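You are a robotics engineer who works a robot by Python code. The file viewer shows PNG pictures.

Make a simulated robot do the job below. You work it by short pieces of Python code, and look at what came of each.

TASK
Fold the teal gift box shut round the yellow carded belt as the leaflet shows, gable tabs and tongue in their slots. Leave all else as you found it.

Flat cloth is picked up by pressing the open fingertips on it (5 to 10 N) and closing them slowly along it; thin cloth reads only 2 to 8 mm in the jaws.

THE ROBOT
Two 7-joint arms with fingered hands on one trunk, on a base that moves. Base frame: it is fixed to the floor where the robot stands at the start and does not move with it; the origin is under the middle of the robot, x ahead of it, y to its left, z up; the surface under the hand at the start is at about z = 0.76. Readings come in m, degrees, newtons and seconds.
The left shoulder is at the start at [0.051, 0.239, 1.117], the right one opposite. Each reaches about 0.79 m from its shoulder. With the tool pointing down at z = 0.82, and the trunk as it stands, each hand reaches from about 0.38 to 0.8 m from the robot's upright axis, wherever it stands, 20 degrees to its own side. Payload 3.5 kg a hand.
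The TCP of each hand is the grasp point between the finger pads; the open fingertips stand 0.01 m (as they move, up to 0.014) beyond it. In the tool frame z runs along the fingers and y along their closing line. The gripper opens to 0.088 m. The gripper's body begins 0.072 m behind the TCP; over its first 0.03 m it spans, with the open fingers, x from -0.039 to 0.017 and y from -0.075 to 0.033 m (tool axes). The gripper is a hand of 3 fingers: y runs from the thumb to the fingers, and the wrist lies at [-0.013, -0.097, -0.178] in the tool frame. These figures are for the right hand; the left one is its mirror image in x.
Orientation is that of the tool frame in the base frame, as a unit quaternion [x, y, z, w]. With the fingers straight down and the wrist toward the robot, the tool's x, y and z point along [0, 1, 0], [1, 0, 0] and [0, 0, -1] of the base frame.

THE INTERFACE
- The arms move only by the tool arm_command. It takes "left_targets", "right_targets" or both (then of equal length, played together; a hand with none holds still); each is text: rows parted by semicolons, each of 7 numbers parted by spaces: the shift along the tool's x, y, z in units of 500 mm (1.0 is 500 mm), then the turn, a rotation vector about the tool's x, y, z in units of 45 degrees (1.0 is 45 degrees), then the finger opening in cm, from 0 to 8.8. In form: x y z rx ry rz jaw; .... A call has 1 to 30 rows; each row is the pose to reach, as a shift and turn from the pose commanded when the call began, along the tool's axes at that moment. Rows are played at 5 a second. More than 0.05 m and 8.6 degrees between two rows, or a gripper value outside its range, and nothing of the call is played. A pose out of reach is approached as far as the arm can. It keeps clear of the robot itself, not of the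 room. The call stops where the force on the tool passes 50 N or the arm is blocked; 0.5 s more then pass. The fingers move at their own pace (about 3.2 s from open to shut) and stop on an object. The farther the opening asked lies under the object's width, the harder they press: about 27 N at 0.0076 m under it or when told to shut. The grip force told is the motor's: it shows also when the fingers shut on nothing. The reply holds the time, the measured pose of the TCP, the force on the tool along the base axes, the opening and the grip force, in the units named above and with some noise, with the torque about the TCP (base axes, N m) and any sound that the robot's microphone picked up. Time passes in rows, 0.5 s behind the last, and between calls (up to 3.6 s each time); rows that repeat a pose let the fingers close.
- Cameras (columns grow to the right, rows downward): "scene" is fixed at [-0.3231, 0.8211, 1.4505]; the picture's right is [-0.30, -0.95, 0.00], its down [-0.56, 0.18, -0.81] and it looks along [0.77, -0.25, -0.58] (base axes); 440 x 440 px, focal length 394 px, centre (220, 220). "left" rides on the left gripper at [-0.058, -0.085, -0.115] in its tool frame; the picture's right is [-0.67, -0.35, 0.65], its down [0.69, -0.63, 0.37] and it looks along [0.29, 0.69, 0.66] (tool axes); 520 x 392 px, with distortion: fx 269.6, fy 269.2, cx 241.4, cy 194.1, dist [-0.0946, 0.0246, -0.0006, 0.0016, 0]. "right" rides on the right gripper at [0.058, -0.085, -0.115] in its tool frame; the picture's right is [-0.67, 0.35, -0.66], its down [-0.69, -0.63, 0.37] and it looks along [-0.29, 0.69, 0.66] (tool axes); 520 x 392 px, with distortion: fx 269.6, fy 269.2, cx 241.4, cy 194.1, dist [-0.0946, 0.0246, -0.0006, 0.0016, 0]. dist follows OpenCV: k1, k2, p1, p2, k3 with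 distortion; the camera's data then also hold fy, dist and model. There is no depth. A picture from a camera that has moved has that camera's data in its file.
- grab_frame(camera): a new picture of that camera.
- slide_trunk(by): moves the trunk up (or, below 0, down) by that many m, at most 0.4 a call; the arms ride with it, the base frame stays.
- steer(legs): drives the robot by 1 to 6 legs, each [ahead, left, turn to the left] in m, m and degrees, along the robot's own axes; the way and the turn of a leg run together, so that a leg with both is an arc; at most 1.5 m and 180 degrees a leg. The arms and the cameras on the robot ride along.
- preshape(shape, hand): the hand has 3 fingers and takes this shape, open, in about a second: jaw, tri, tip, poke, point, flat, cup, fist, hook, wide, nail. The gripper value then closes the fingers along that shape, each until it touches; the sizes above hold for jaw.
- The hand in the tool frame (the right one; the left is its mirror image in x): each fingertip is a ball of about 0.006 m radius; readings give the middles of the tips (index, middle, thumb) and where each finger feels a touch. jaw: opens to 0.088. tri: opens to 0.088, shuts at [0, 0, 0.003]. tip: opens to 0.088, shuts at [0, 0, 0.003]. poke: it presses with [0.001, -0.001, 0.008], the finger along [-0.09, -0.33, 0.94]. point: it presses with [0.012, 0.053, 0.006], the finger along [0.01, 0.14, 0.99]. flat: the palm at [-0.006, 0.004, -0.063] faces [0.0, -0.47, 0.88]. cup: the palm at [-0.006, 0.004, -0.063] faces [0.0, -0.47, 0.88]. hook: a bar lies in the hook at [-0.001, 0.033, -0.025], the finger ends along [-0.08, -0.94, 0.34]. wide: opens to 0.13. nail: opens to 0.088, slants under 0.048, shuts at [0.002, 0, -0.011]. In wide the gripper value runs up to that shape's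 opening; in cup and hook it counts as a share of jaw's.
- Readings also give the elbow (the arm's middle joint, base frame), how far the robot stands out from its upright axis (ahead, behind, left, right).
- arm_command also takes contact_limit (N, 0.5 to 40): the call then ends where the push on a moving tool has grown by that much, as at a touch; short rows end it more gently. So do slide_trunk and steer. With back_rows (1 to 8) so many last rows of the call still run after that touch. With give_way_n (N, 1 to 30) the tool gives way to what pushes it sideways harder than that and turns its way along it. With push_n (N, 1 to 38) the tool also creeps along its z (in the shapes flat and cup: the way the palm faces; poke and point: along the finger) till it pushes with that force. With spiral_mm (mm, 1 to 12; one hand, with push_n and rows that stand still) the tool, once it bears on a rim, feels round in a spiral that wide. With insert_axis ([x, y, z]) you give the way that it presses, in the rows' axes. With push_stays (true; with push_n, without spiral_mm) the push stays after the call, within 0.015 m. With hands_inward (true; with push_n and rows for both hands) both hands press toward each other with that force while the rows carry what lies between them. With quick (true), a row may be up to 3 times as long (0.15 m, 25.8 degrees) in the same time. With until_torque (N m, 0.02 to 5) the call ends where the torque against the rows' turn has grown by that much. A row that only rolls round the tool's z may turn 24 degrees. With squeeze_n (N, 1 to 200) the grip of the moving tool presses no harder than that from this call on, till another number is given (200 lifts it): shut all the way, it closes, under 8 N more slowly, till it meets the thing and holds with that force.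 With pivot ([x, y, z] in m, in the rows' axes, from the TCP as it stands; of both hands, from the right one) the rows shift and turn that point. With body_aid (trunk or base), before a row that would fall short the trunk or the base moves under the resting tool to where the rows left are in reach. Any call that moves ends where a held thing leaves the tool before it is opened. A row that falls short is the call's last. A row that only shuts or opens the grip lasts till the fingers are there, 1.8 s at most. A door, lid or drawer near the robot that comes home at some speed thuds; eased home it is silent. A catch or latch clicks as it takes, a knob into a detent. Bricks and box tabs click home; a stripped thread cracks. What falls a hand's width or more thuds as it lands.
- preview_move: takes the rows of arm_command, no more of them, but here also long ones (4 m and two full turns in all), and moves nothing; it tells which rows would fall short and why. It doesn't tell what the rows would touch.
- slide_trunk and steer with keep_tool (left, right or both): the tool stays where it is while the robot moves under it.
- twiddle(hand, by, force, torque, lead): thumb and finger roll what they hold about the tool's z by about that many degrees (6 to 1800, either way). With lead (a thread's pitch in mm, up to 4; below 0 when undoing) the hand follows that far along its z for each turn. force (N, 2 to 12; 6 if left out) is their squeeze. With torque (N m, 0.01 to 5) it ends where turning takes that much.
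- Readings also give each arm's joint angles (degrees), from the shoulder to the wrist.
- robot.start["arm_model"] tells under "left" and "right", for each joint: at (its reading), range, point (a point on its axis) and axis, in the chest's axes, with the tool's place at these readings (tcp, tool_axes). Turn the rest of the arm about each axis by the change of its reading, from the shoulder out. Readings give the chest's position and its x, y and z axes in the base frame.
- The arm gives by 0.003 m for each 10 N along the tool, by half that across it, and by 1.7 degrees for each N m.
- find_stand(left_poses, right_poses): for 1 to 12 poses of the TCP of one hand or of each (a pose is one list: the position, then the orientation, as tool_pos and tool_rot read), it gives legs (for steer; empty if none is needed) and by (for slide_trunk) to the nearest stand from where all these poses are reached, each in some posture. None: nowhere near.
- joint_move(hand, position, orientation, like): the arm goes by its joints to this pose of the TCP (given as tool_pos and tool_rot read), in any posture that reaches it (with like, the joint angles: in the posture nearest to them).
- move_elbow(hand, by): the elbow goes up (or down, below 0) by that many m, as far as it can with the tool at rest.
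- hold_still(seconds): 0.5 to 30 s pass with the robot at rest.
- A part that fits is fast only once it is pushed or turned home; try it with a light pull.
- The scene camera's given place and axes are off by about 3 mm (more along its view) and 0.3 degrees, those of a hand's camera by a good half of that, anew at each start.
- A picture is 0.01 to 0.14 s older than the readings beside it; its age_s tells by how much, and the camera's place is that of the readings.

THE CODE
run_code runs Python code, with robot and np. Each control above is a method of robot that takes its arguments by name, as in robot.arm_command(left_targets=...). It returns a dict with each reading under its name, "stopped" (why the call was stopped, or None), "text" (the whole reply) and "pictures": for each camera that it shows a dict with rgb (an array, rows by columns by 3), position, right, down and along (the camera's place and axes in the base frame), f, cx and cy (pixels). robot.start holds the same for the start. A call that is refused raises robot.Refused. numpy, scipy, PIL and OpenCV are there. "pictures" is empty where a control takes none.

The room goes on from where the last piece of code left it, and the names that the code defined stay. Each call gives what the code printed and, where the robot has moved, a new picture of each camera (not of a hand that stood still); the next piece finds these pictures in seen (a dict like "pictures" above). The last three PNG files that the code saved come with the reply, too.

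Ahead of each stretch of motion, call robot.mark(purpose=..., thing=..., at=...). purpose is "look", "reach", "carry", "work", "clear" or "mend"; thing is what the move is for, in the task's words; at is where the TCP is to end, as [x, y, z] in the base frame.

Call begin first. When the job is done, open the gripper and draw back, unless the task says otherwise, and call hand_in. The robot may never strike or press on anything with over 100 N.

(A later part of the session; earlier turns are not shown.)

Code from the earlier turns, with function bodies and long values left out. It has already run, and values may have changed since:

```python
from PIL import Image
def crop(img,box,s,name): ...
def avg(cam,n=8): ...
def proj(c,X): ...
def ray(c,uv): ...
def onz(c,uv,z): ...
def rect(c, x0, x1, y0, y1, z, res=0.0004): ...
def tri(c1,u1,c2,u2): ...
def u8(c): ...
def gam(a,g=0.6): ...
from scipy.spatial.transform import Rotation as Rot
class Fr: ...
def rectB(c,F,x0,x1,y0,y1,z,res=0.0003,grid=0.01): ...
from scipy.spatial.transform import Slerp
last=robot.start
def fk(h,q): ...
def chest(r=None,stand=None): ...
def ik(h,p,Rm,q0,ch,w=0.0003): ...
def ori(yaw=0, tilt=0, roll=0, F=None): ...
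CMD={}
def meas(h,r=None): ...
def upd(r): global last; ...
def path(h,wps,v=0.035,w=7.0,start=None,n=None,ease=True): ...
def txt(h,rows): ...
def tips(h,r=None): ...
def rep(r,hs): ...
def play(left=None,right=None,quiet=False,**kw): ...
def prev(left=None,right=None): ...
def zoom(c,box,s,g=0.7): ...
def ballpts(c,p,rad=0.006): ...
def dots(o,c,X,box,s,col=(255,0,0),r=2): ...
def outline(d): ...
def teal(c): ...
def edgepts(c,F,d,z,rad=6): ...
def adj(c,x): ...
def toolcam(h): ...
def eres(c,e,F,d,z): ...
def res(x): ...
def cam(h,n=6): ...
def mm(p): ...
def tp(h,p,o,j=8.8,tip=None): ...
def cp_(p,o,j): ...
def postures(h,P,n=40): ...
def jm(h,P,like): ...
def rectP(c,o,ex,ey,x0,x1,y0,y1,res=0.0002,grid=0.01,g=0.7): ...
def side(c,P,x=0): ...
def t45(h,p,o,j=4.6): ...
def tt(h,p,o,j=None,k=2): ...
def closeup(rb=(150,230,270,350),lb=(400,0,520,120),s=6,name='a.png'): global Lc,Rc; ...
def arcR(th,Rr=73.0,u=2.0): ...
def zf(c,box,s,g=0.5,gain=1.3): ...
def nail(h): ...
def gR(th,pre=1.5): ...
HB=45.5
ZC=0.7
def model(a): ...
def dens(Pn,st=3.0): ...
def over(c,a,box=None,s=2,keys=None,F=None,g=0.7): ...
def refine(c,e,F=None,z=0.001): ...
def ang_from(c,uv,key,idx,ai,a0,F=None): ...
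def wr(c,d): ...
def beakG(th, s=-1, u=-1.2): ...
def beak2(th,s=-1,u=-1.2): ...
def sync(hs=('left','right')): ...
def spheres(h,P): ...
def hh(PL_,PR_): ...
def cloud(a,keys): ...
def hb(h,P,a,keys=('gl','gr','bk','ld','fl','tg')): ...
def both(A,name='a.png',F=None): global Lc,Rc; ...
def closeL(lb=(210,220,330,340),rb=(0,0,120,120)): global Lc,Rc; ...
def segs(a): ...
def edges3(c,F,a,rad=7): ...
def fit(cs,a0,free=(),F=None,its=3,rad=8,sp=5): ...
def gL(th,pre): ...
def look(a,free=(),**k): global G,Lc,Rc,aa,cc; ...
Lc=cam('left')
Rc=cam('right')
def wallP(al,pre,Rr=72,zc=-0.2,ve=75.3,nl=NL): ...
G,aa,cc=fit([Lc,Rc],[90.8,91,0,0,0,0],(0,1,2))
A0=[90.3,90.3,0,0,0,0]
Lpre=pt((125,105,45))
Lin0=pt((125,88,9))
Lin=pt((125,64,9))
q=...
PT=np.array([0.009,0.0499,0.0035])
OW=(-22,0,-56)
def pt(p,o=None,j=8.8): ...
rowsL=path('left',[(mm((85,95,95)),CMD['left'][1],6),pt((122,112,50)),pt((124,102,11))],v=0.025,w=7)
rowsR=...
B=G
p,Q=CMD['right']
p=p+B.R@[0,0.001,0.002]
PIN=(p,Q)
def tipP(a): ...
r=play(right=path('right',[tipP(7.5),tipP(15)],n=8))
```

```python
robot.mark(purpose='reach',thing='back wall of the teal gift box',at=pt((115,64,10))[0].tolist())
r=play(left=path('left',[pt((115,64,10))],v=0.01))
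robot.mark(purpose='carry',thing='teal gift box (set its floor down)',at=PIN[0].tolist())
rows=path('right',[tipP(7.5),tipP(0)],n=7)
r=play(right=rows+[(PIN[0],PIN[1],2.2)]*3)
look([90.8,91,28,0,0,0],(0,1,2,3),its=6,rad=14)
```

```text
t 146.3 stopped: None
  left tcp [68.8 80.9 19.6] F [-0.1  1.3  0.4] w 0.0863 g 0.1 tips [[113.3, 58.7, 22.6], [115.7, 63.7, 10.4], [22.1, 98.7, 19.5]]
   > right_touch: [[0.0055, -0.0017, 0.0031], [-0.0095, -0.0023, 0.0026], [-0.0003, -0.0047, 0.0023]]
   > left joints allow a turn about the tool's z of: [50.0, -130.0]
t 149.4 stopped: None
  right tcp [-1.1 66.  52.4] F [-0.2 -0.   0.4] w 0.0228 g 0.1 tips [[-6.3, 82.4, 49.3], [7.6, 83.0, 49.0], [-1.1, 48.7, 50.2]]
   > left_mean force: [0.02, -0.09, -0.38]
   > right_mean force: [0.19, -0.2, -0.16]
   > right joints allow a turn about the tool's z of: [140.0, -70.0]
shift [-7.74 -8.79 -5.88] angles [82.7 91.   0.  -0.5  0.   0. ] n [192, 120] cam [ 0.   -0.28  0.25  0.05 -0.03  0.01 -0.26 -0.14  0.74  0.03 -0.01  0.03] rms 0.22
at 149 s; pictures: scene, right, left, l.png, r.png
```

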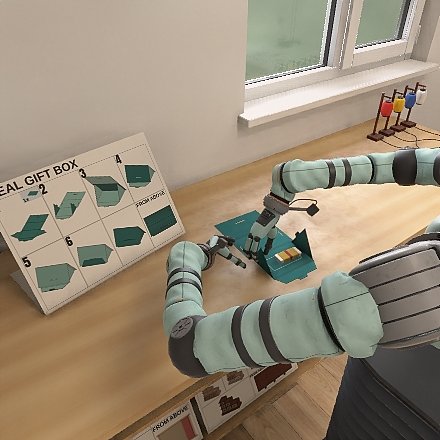

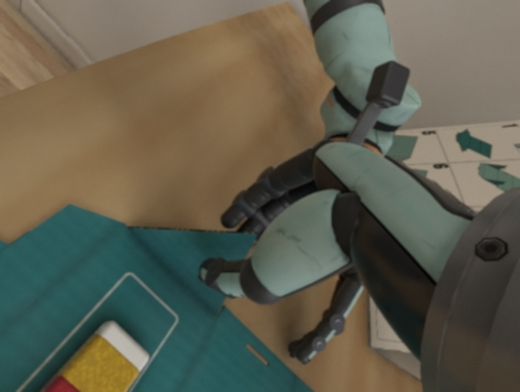

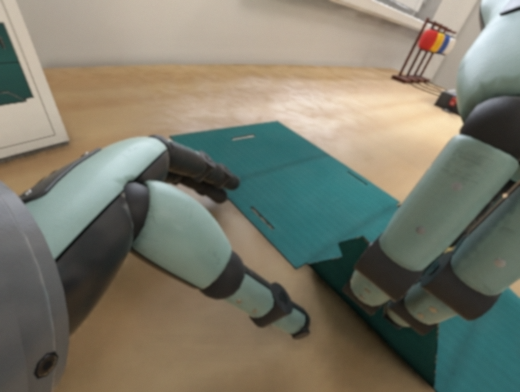

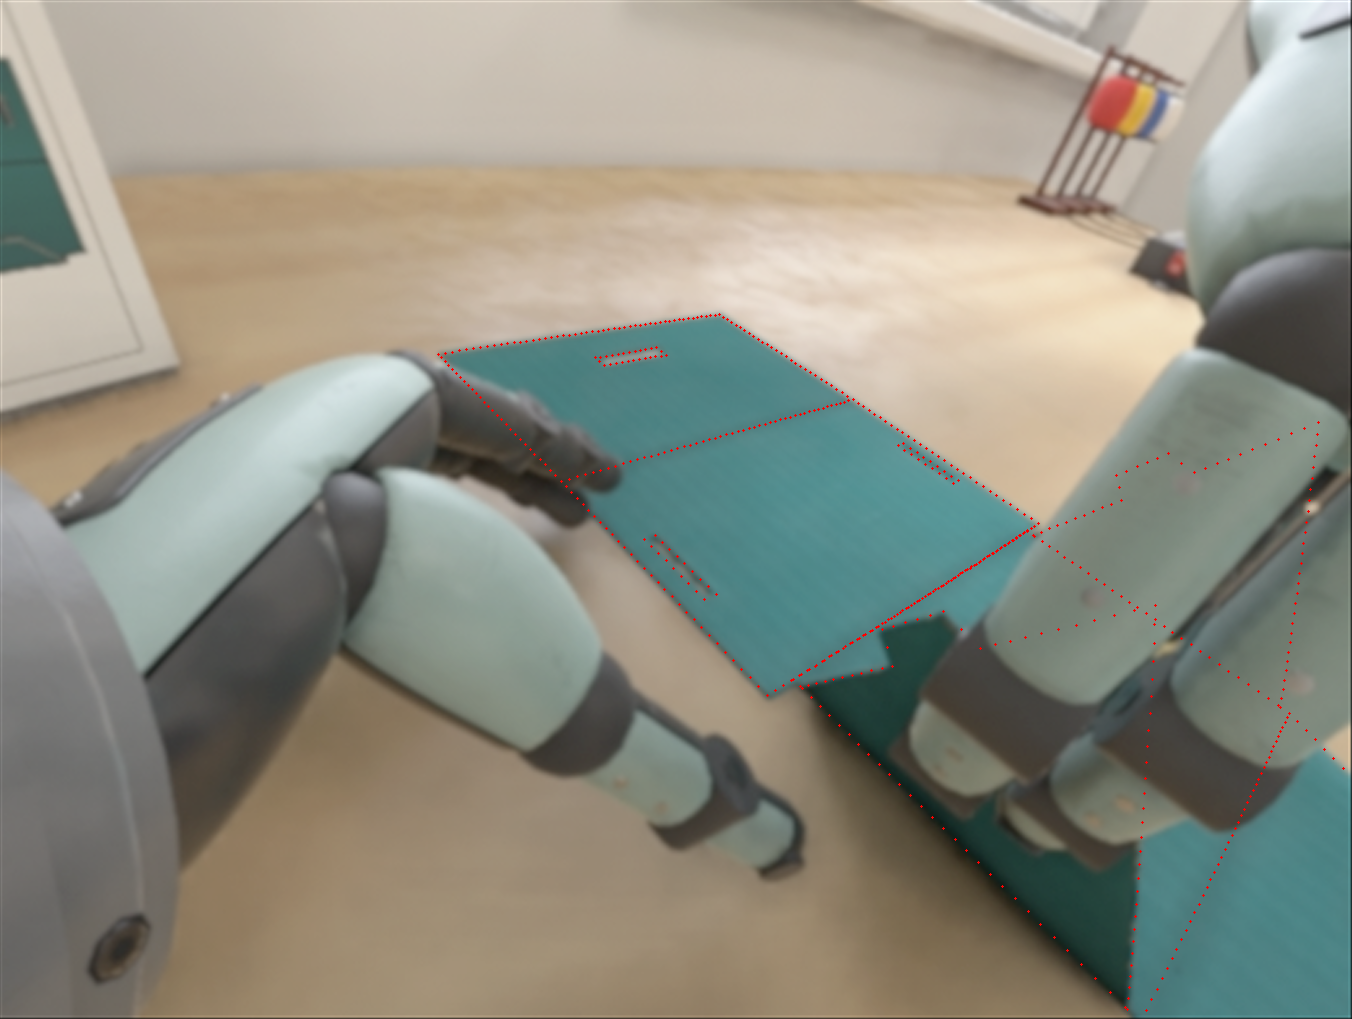

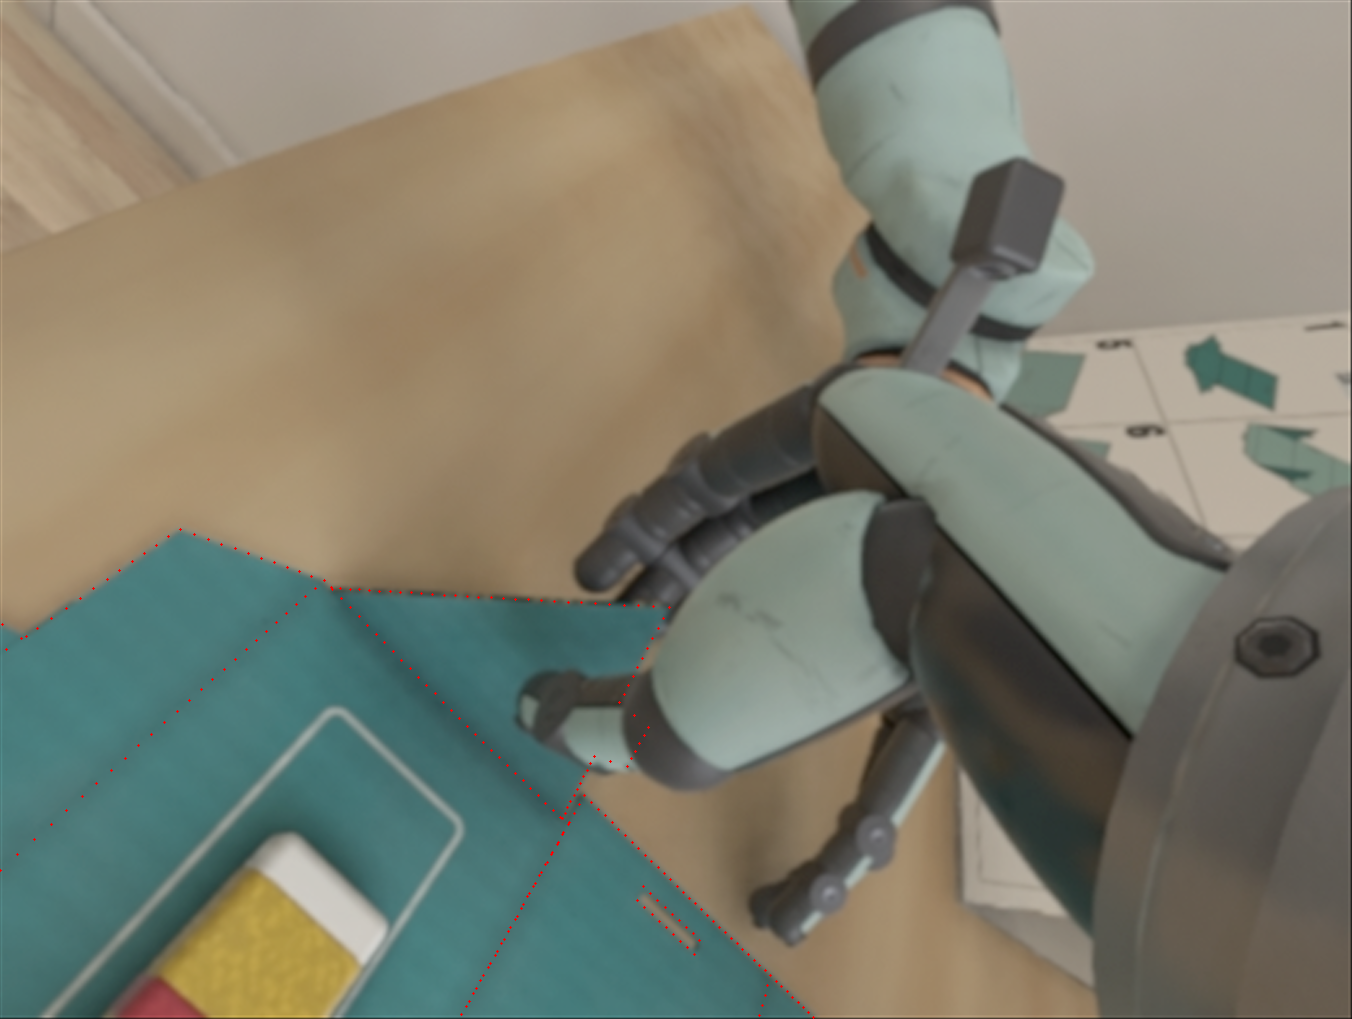

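```python
B=G; A0=[82.3,90.5,0,0,0,0]
def oyz(y,z):
    z=np.array(z,float); z/=np.linalg.norm(z); y=np.array(y,float); y-=z*(y@z); y/=np.linalg.norm(y)
    return np.stack([np.cross(y,z),y,z],1)
def Rw(al): return Rot.from_euler('y',-al,degrees=True).as_matrix()
QS=oyz((0.70,-0.15,-0.70),(-0.477,-0.826,-0.3))
QB=oyz((0.72,-0.55,0.415),(-0.22,-0.75,-0.615))
SL=Slerp([0,1],Rot.from_matrix([Rw(24).T@QS,Rw(120).T@QB]))
def IX(j): return np.array([-0.005,j*0.005+0.0055,0.0035])
def sp_(p,j=4.6): Q=B.R@QS; return (mm(p)-Q@IX(j),Q,j)
def wallF(al,vv=None,off=7.2,ix=None):
    k=np.clip((al-24)/55,0,1); j=4.6-1.6*k; Q=B.R@Rw(al)@SL(k).as_matrix()
    rr=76-14*k; vv=52+6*k if vv is None else vv
    return (mm(np.array([HB,0,ZC])+Rw(al)@[rr,vv,-off])-Q@(IX(j) if ix is None else ix),Q,j)
PIN=(mm((-1,74.5,55)),ori(90,-3,0))
rowsL=path('left',[(CMD['left'][0]+B.R@[0,0.012,0.018],CMD['left'][1],7.5),sp_((118,95,32)),sp_((118,90,23))],v=0.02,w=6)
for P in rowsL[::2]+[sp_((118,52,23))]: print(hb('left',P,A0,['gl','bk']),hh(P,(*PIN,0)),hh(P,tipP(16)))
PRh=cp_((-31,-5,11),(0,12,0),0.4); q=np.array(last['left_joint angles'])
for al in (24,35,45,55,65,75,85,95,105,112,120):
    P=wallF(al); A=[82.3,90.5,al,0,0,0]; q,e,pts=ik('left',P[0],P[1],q,chest()); s_,_=spheres('left',P)
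    print(al,hb('left',P,A,['gl','bk','ld']),hb('right',PRh,A,['bk','ld']),(B.l(s_[[0,12,30]])*1000).round(0).tolist(),q.round(0),round(e,3),(B.l(pts[5])*1000).round(0))
prev(left=rowsL+[sp_((118,52,23))]+[wallF(a) for a in range(24,121,8)])
```

```text
{'gl': (38, 0), 'bk': (19, 30), 'tab': (13, 30)} (30, (0, 31)) (72, (0, 30))
{'gl': (40, 0), 'bk': (31, 30), 'tab': (21, 30)} (25, (0, 34)) (65, (0, 30))
{'gl': (40, 0), 'bk': (31, 30), 'tab': (19, 30)} (25, (0, 35)) (61, (0, 30))
{'gl': (45, 0), 'bk': (30, 30), 'tab': (18, 30)} (32, (0, 35)) (62, (0, 30))
{'gl': (53, 0), 'bk': (29, 30), 'tab': (14, 32)} (44, (0, 36)) (67, (0, 31))
{'gl': (58, 0), 'bk': (26, 30), 'tab': (10, 36)} (53, (0, 35)) (72, (0, 31))
{'gl': (44, 0), 'bk': (2, 34), 'tab': (3, 36)} (56, (1, 32)) (62, (0, 30))
24 {'gl': (45, 0), 'bk': (1, 12), 'ld': (6, 20), 'tab': (5, 36)} {'bk': (59, 32), 'ld': (130, 18), 'tab': (1, 0)} [[76.0, 65.0, 62.0], [118.0, 52.0, 25.0], [111.0, 60.0, 16.0]] [ 70.  33. -63.  47. 143. -72.  54.] 0.0 [107. 230. 156.]
35 {'gl': (39, 0), 'bk': (1, 12), 'ld': (10, 13), 'tab': (16, 36)} {'bk': (59, 32), 'ld': (121, 18), 'tab': (1, 0)} [[67.0, 69.0, 66.0], [110.0, 54.0, 37.0], [104.0, 61.0, 26.0]] [ 66.  35. -59.  53. 144. -69.  47.] 0.0 [ 93. 242. 149.]
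45 {'gl': (32, 0), 'bk': (1, 12), 'ld': (12, 13), 'tab': (24, 32)} {'bk': (59, 32), 'ld': (113, 18), 'tab': (1, 0)} [[58.0, 74.0, 68.0], [101.0, 55.0, 45.0], [96.0, 61.0, 34.0]] [ 62.  36. -55.  55. 145. -68.  39.] 0.0 [ 84. 251. 142.]
55 {'gl': (26, 0), 'bk': (1, 12), 'ld': (15, 13), 'tab': (31, 32)} {'bk': (59, 32), 'ld': (103, 38), 'tab': (1, 0)} [[50.0, 77.0, 68.0], [91.0, 56.0, 52.0], [88.0, 62.0, 40.0]] [ 59.  36. -51.  56. 147. -70.  31.] 0.0 [ 78. 257. 135.]
65 {'gl': (20, 0), 'bk': (1, 12), 'ld': (18, 13), 'tab': (36, 32)} {'bk': (59, 32), 'ld': (91, 39), 'tab': (1, 0)} [[42.0, 80.0, 67.0], [80.0, 57.0, 57.0], [79.0, 62.0, 44.0]] [ 57.  36. -48.  56. 149. -73.  24.] 0.0 [ 74. 262. 128.]
75 {'gl': (15, 0), 'bk': (1, 12), 'ld': (21, 13), 'tab': (40, 32)} {'bk': (57, 36), 'ld': (76, 24), 'tab': (1, 0)} [[34.0, 83.0, 64.0], [69.0, 58.0, 60.0], [70.0, 63.0, 47.0]] [ 56.  35. -46.  55. 150. -77.  17.] 0.0 [ 73. 265. 123.]
85 {'gl': (10, 0), 'bk': (1, 12), 'ld': (22, 13), 'tab': (43, 30)} {'bk': (51, 36), 'ld': (61, 24), 'tab': (1, 0)} [[25.0, 84.0, 61.0], [59.0, 58.0, 62.0], [61.0, 63.0, 49.0]] [ 53.  36. -43.  61. 148. -74.  10.] 0.0 [ 61. 266. 123.]
95 {'gl': (5, 0), 'bk': (1, 12), 'ld': (22, 13), 'tab': (45, 30)} {'bk': (43, 18), 'ld': (46, 24), 'tab': (1, 0)} [[15.0, 84.0, 56.0], [48.0, 58.0, 63.0], [52.0, 63.0, 51.0]] [ 48.  37. -40.  69. 143. -68.   2.] 0.0 [ 39. 266. 124.]
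105 {'gl': (5, 0), 'bk': (1, 12), 'ld': (22, 13), 'tab': (44, 0)} {'bk': (30, 24), 'ld': (30, 42), 'tab': (1, 0)} [[6.0, 84.0, 50.0], [37.0, 58.0, 63.0], [43.0, 63.0, 51.0]] [ 44.  38. -36.  75. 138. -64.  -7.] 0.0 [ 18. 266. 121.]
112 {'gl': (6, 0), 'bk': (1, 12), 'ld': (22, 13), 'tab': (39, 0)} {'bk': (19, 24), 'ld': (18, 42), 'tab': (1, 0)} [[0.0, 84.0, 45.0], [29.0, 58.0, 61.0], [37.0, 63.0, 51.0]] [ 40.  38. -34.  79. 136. -61. -13.] 0.0 [  3. 266. 117.]
120 {'gl': (4, 30), 'bk': (1, 12), 'ld': (22, 13), 'tab': (32, 0)} {'bk': (8, 24), 'ld': (4, 24), 'tab': (1, 0)} [[-6.0, 84.0, 38.0], [21.0, 58.0, 59.0], [30.0, 63.0, 49.0]] [ 36.  37. -31.  82. 133. -60. -21.] 0.0 [-12. 266. 110.]
every row is in reach
left fingertips at the last pose, as now bent (base frame): [[0.399, 0.485, 0.831], [0.407, 0.491, 0.821], [0.319, 0.524, 0.787]]
at 149 s; pictures: scene
```

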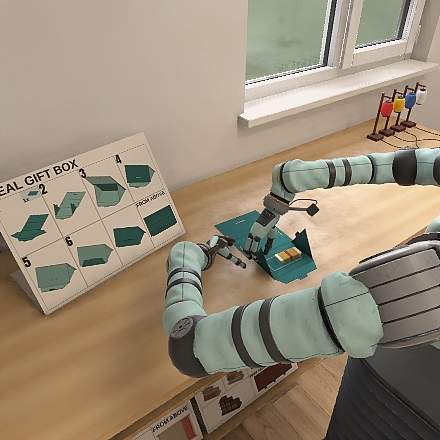

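```python
rowsL=path('left',[(CMD['left'][0]+B.R@[0,0.012,0.018],CMD['left'][1],7.5),sp_((118,95,32)),sp_((118,90,25))],v=0.02,w=6)
rowsR=path('right',[(*PIN,1.8)],n=5)+[(*PIN,0.0)]*5
robot.mark(purpose='mend',thing='back wall of the teal gift box (tip the box by its left gable to get under it)',at=sp_((118,52,25))[0].tolist())
r=play(left=rowsL,right=rowsR,squeeze_n=12)
r=play(right=path('right',[tipP(8.5),tipP(17.5)],n=8))
print(last['left_fingertips'])
def tiltF(a):
    F=Fr(B.o[0],B.o[1],B.deg); Rx=B.R@Rot.from_euler('x',a,degrees=True).as_matrix()@B.R.T; o=mm((0,-72,0)); F.o=o+Rx@(B.o-o); F.R=Rx@B.R; return F
both(A0,F=tiltF(17.5))
```

```text
t 152.3 stopped: None
  left tcp [ 98.3 100.3  41.7] F [ 0.2  0.6 -0.1] w 0.0434 g 0.0 tips [[118.8, 90.8, 23.9], [110.9, 99.0, 14.7], [77.9, 101.7, 60.0]]
  right tcp [ 0.4 75.8 51.4] F [0.6 0.  0. ] w 0.0 g 11.9 tips [[-4.8, 78.2, 47.7], [10.0, 79.3, 47.1], [0.4, 69.5, 49.9]]
   > right_touch: [[0.0048, 0.0004, 0.003], [-0.0109, 0.0001, 0.0019], [-0.0006, -0.0025, 0.0023]]
   > left joints allow a turn about the tool's z of: [40.0, -30.0]
   > right joints allow a turn about the tool's z of: [130.0, -70.0]
t 154.8 stopped: None
  right tcp [-0.3 50.8 92.4] F [ 0.4 -0.2  0.1] w 0.0 g 12.2 tips [[-1.9, 54.3, 90.2], [8.6, 55.4, 90.1], [0.4, 46.2, 89.1]]
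   > right_touch: [[0.0013, -0.0001, 0.003], [-0.0061, -0.0004, 0.003], [-0.0012, -0.0019, 0.0018]]
   > right joints allow a turn about the tool's z of: [130.0, -220.0]
[[-0.0054, 0.0293, 0.0036], [0.0086, 0.0292, 0.0035], [-0.0001, -0.0303, 0.0039]]
at 155 s; pictures: scene, right, left, l.png, r.png
```

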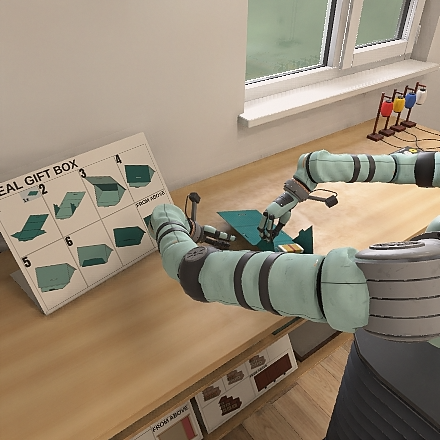

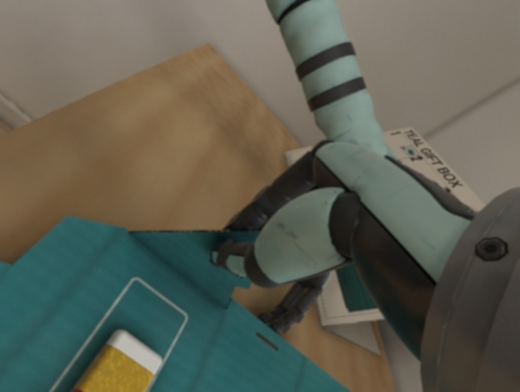

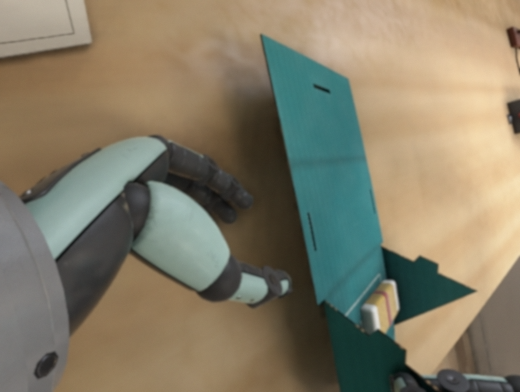

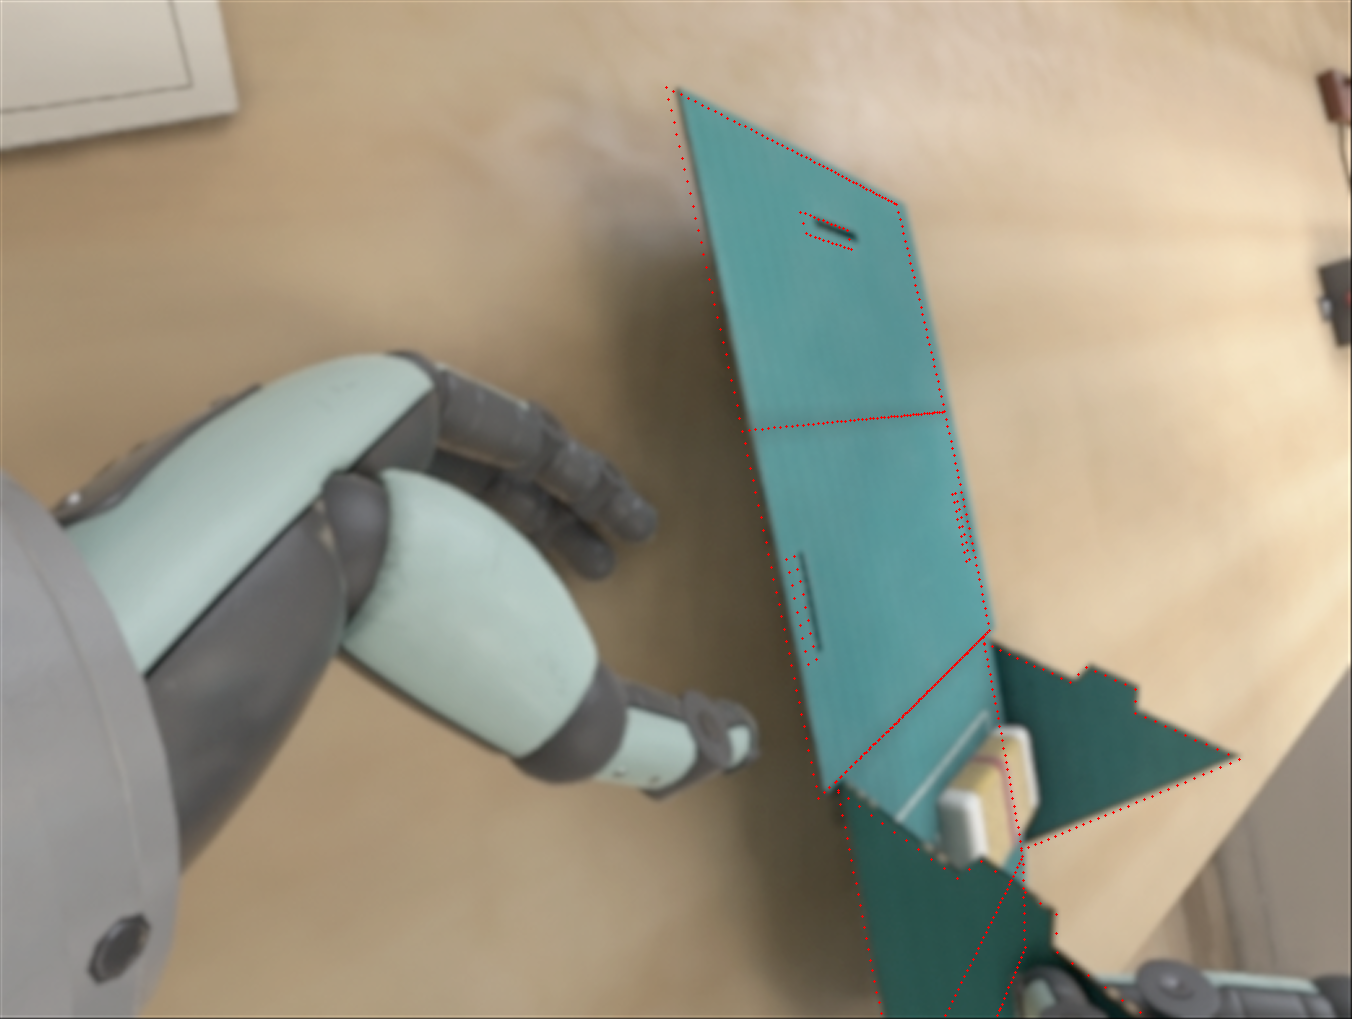

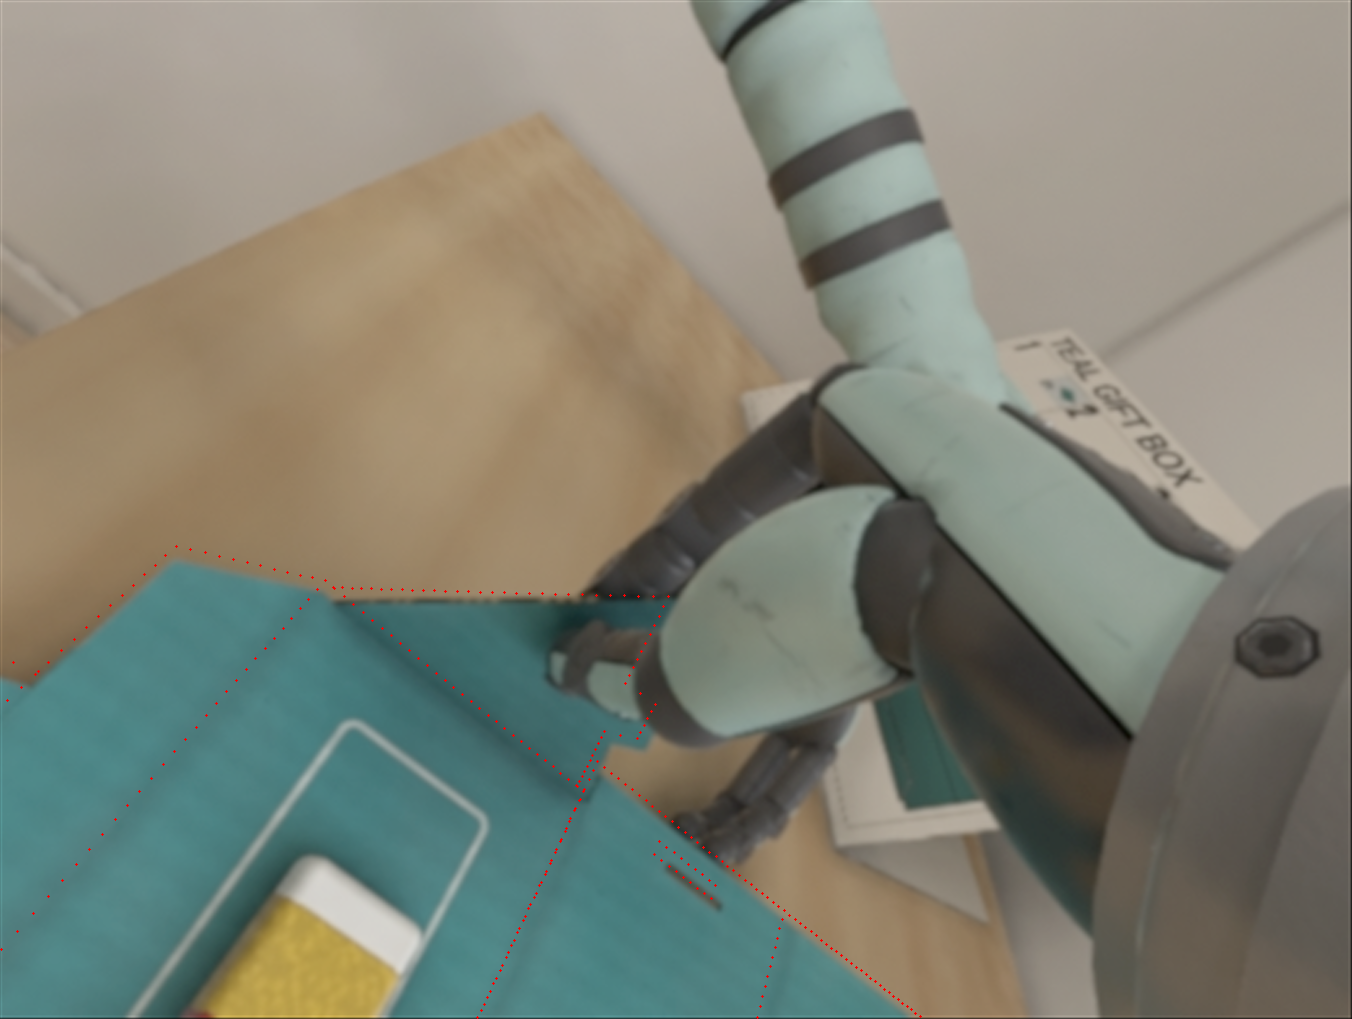

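```python
r=play(left=path('left',[sp_((116,48,25))],v=0.014))
robot.mark(purpose='carry',thing='teal gift box (set its floor down)',at=PIN[0].tolist())
rows=path('right',[tipP(8.5),tipP(0)],n=7)
r=play(right=rows)
look([83,91,24,0,0,0],(0,1,2,3),its=6,rad=14)
```

```text
t 156.3 stopped: None
  left tcp [96.7 58.  42.2] F [-0.1  0.5 -0.6] w 0.0467 g 0.1 tips [[118.1, 47.6, 24.0], [110.7, 55.3, 15.1], [73.8, 59.5, 62.4]]
   > right_touch: [[0.0012, 0.0003, 0.0032], [-0.0075, 0.0005, 0.0032], [-0.0005, -0.0021, 0.0022]]
   > left joints allow a turn about the tool's z of: [50.0, -30.0]
t 158.2 stopped: None
  right tcp [ 1.2 75.4 53.5] F [0.4 0.4 3. ] w 0.0 g 12.2 tips [[0.7, 78.3, 50.2], [9.8, 78.1, 50.1], [2.0, 70.0, 51.8]]
   > left_touch: [[-0.0069, 0.0253, 0.0037], -, -]
   > right_touch: [[0.0014, 0.0, 0.0029], [-0.0072, 0.0, 0.0024], [-0.0016, -0.0016, 0.0028]]
   > right joints allow a turn about the tool's z of: [130.0, -70.0]
shift [ 0.95 -5.91 -0.69] angles [71.6 92.6 15.8 -1.6  0.   0. ] n [277, 113] cam [-3.51  0.29  6.58 -1.91 -0.37 -2.66 -5.87  0.84  1.71 -0.07 -0.08  0.18] rms 1.23
at 158 s; pictures: scene, right, left, l.png, r.png
```

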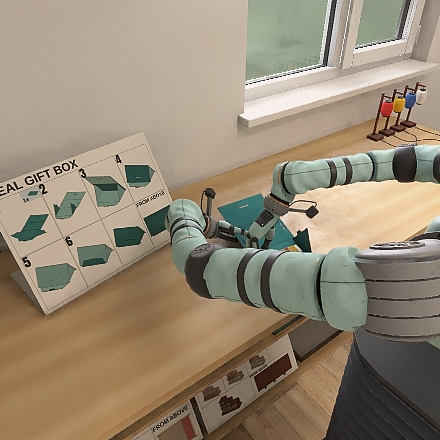

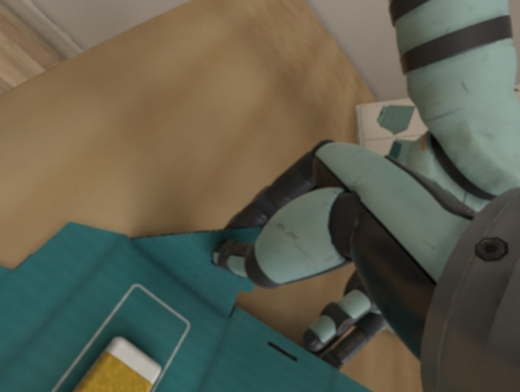

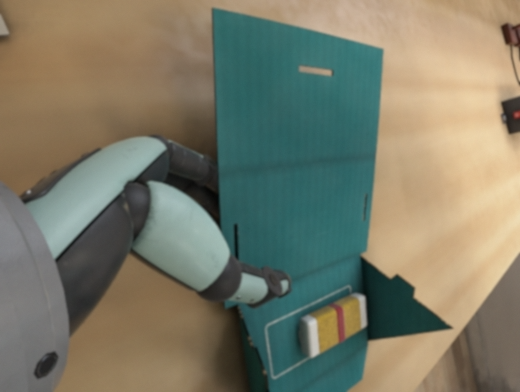

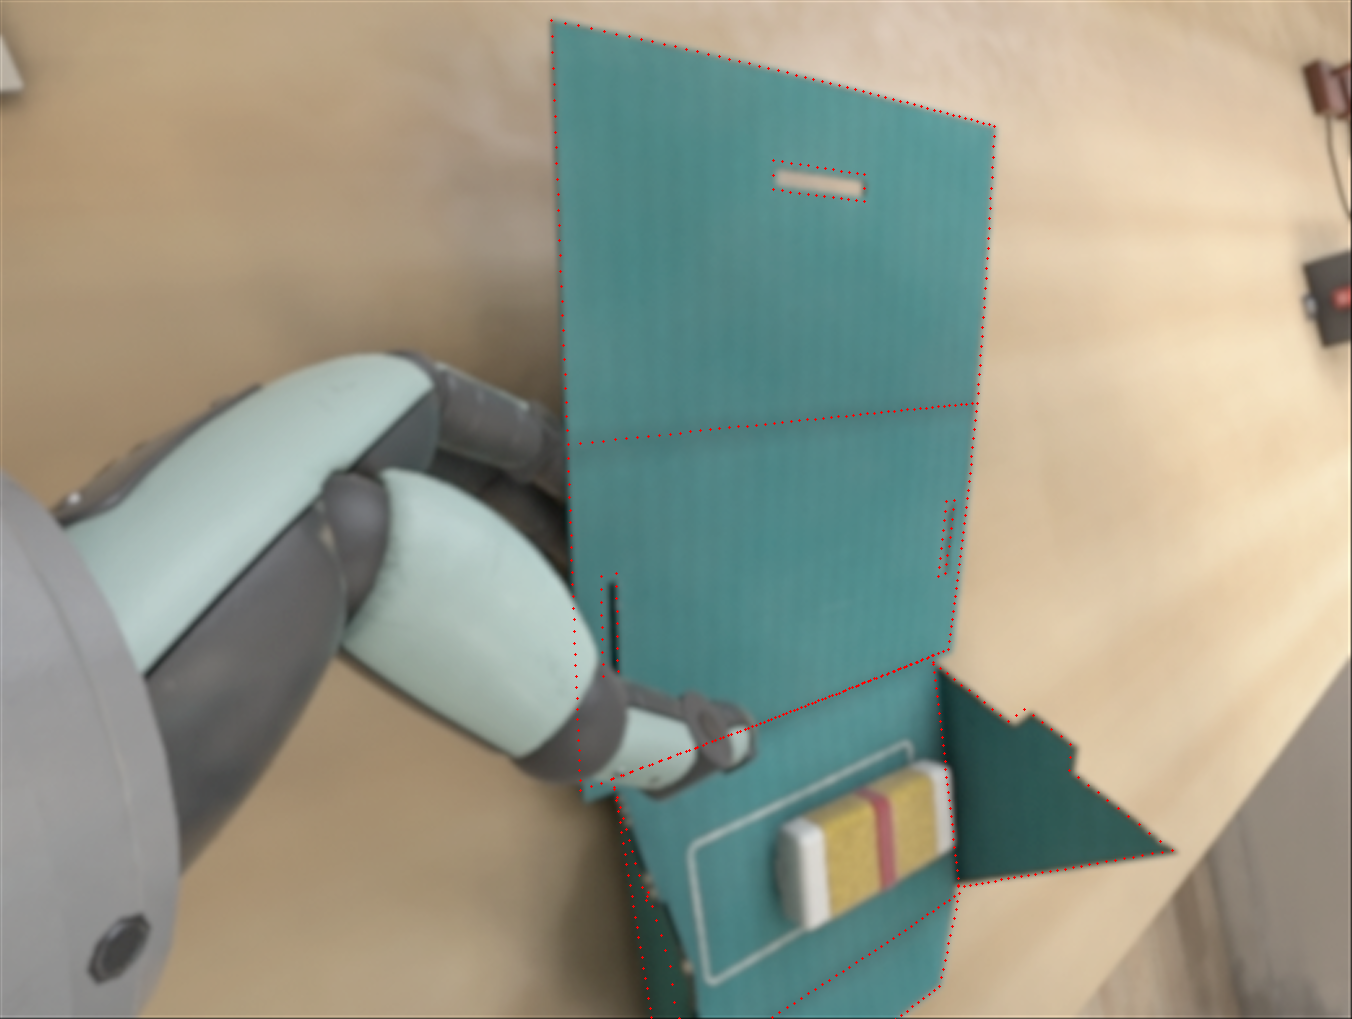

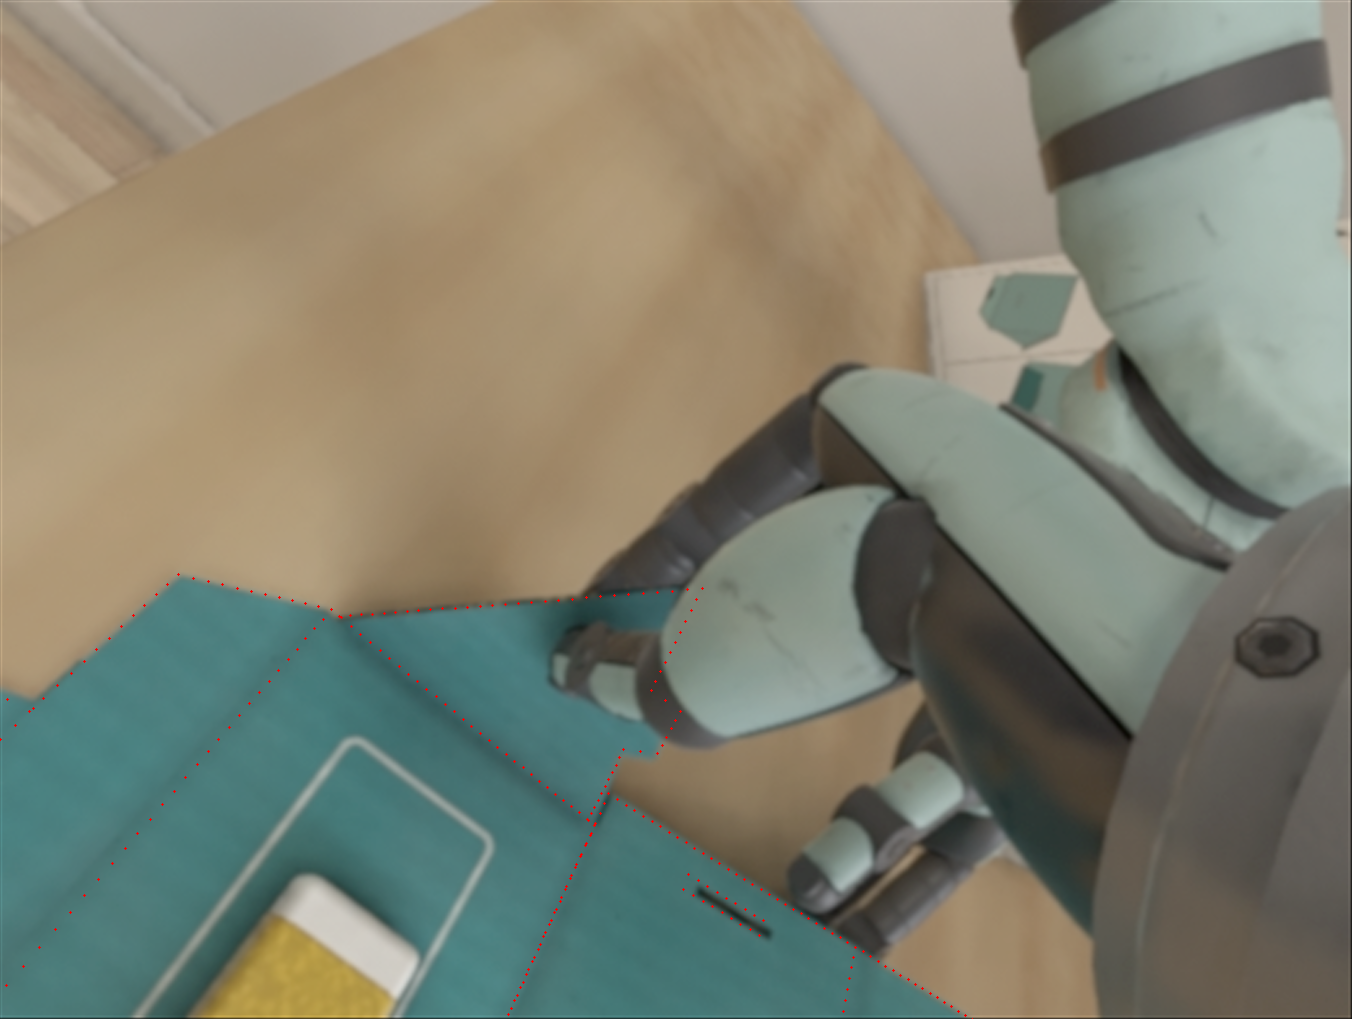

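```python
rowsR=[(PIN[0]+B.R@[0,0.001,0.001],PIN[1],2.4)]*3
rowsR+=path('right',[cp_((-1,76,95),(88,0,0),2.4),cp_((-15,35,108),(50,5,0),2.0),cp_((-31,-5,70),(5,12,0),1.3),cp_((-31,-10,30),(0,12,0),1.3)],v=0.025,w=7,start=rowsR[-1])
robot.mark(purpose='reach',thing='teal gift box (hold its floor down)',at=mm((-31,-10,11)).tolist())
r=play(right=rowsR)
print(r['right_fingertips'])
both([76,91,20,0,0,0],F=G)
```

```text
t 162.8 stopped: None
  right tcp [-30.   -9.8  26.9] F [0.6 2.1 3.1] w 0.0119 g 0.0 tips [[-14.9, -4.5, 25.3], [-17.5, -18.4, 27.4], [-42.0, -9.4, 21.0]]
   > left_touch: [[-0.0072, 0.0243, 0.0023], -, -]
   > right_touch: [[0.0008, 0.0158, 0.0102], -, -]
   > right joints allow a turn about the tool's z of: [50.0, -100.0]
[[0.0053, 0.0145, 0.0046], [-0.0086, 0.0124, 0.002], [0.0003, -0.0129, 0.0034]]
at 163 s; pictures: scene, right, l.png, r.png
```

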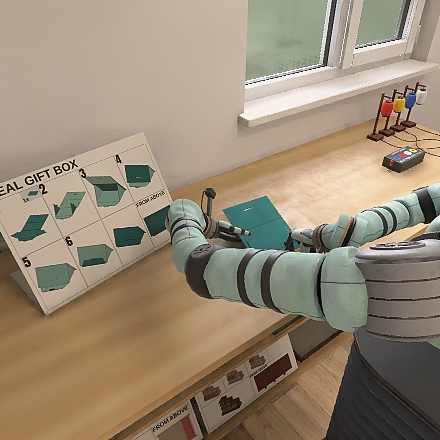

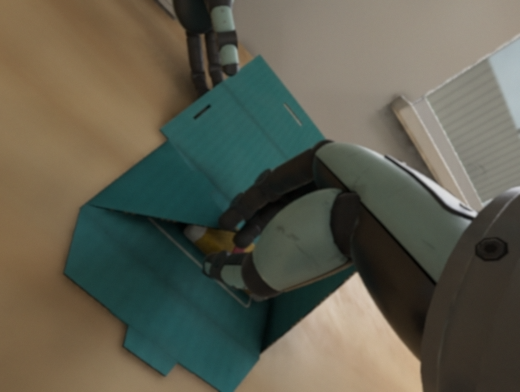

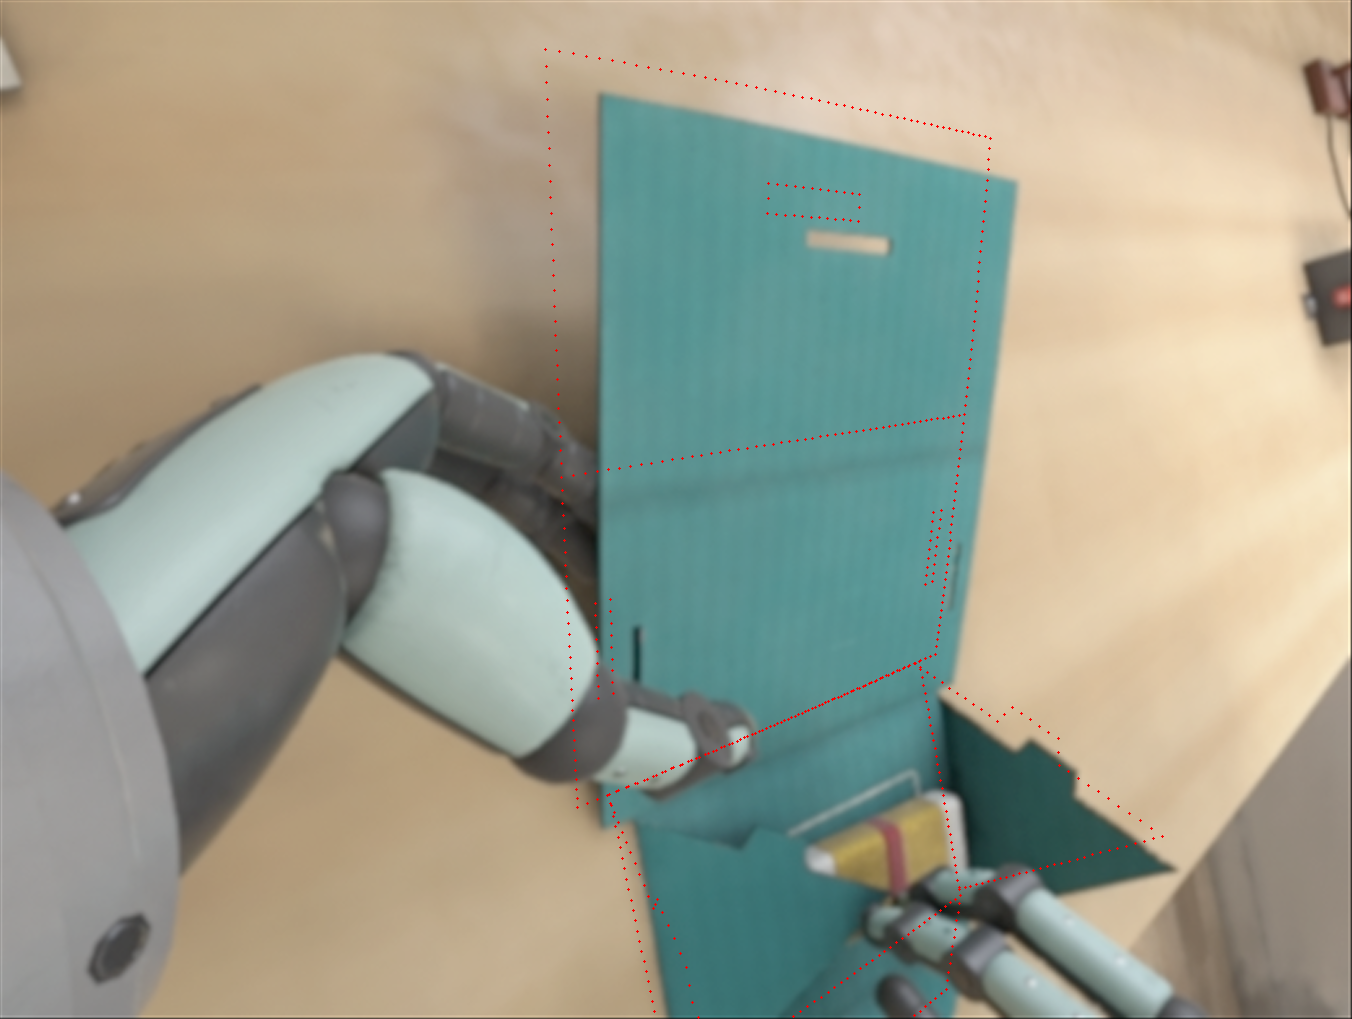

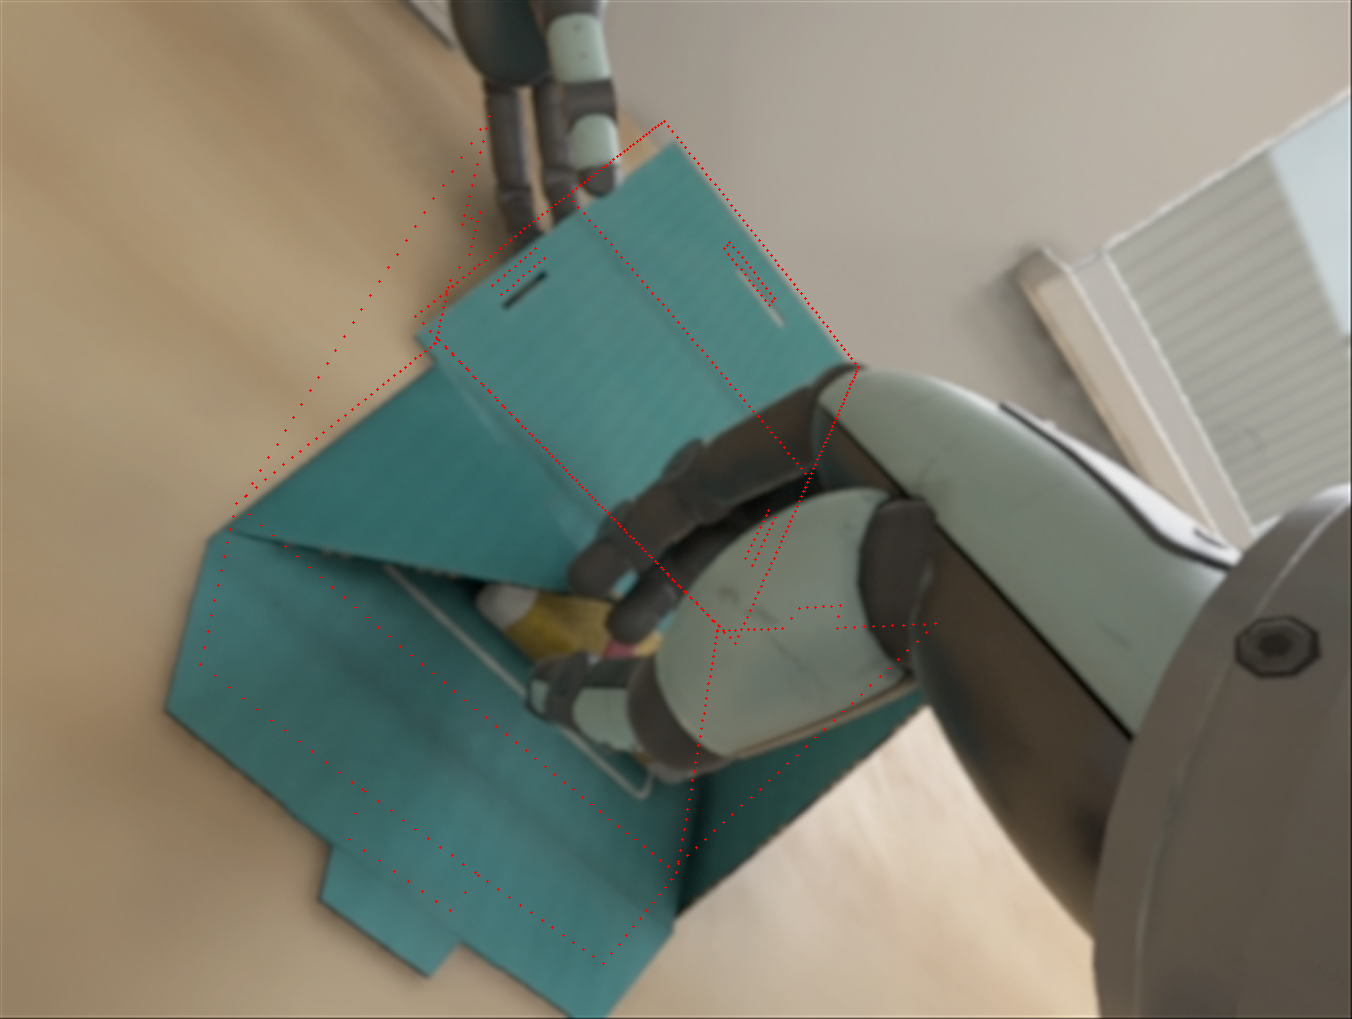

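```python
o=G.w([-0.013,-0.004,0]); F0=Fr(o[0],o[1],G.deg-3)
look([160,91,20,-1.6,0,0],(0,1,2,3),F=F0,its=7,rad=14,sp=15)
print(G.l(tips('right'))*1000, G.l(tips('left'))*1000)
Image.fromarray(np.hstack([gam(rectB(c,G,-0.07,0.07,-0.08,0.08,0.0135,0.0002)) for c in cc])).save('a.png')
```

```text
shift [2.26 0.63 1.06] angles [165.1  90.4  20.1  -1.1   0.    0. ] n [247, 138] cam [-0.14  0.56 -0.26 -0.06 -0.11 -0.05 -0.24  0.38  1.52 -0.05  0.03  0.04] rms 0.25
[[ -5.2952   4.5494  25.3138]
 [ -7.2634  -9.4498  27.4417]
 [-32.1295  -1.6357  20.9708]] [[124.6319  63.3428  24.7226]
 [116.7962  70.7137  15.762 ]
 [ 79.8542  73.3152  63.1394]]
at 163 s; pictures: l.png, r.png, a.png
```

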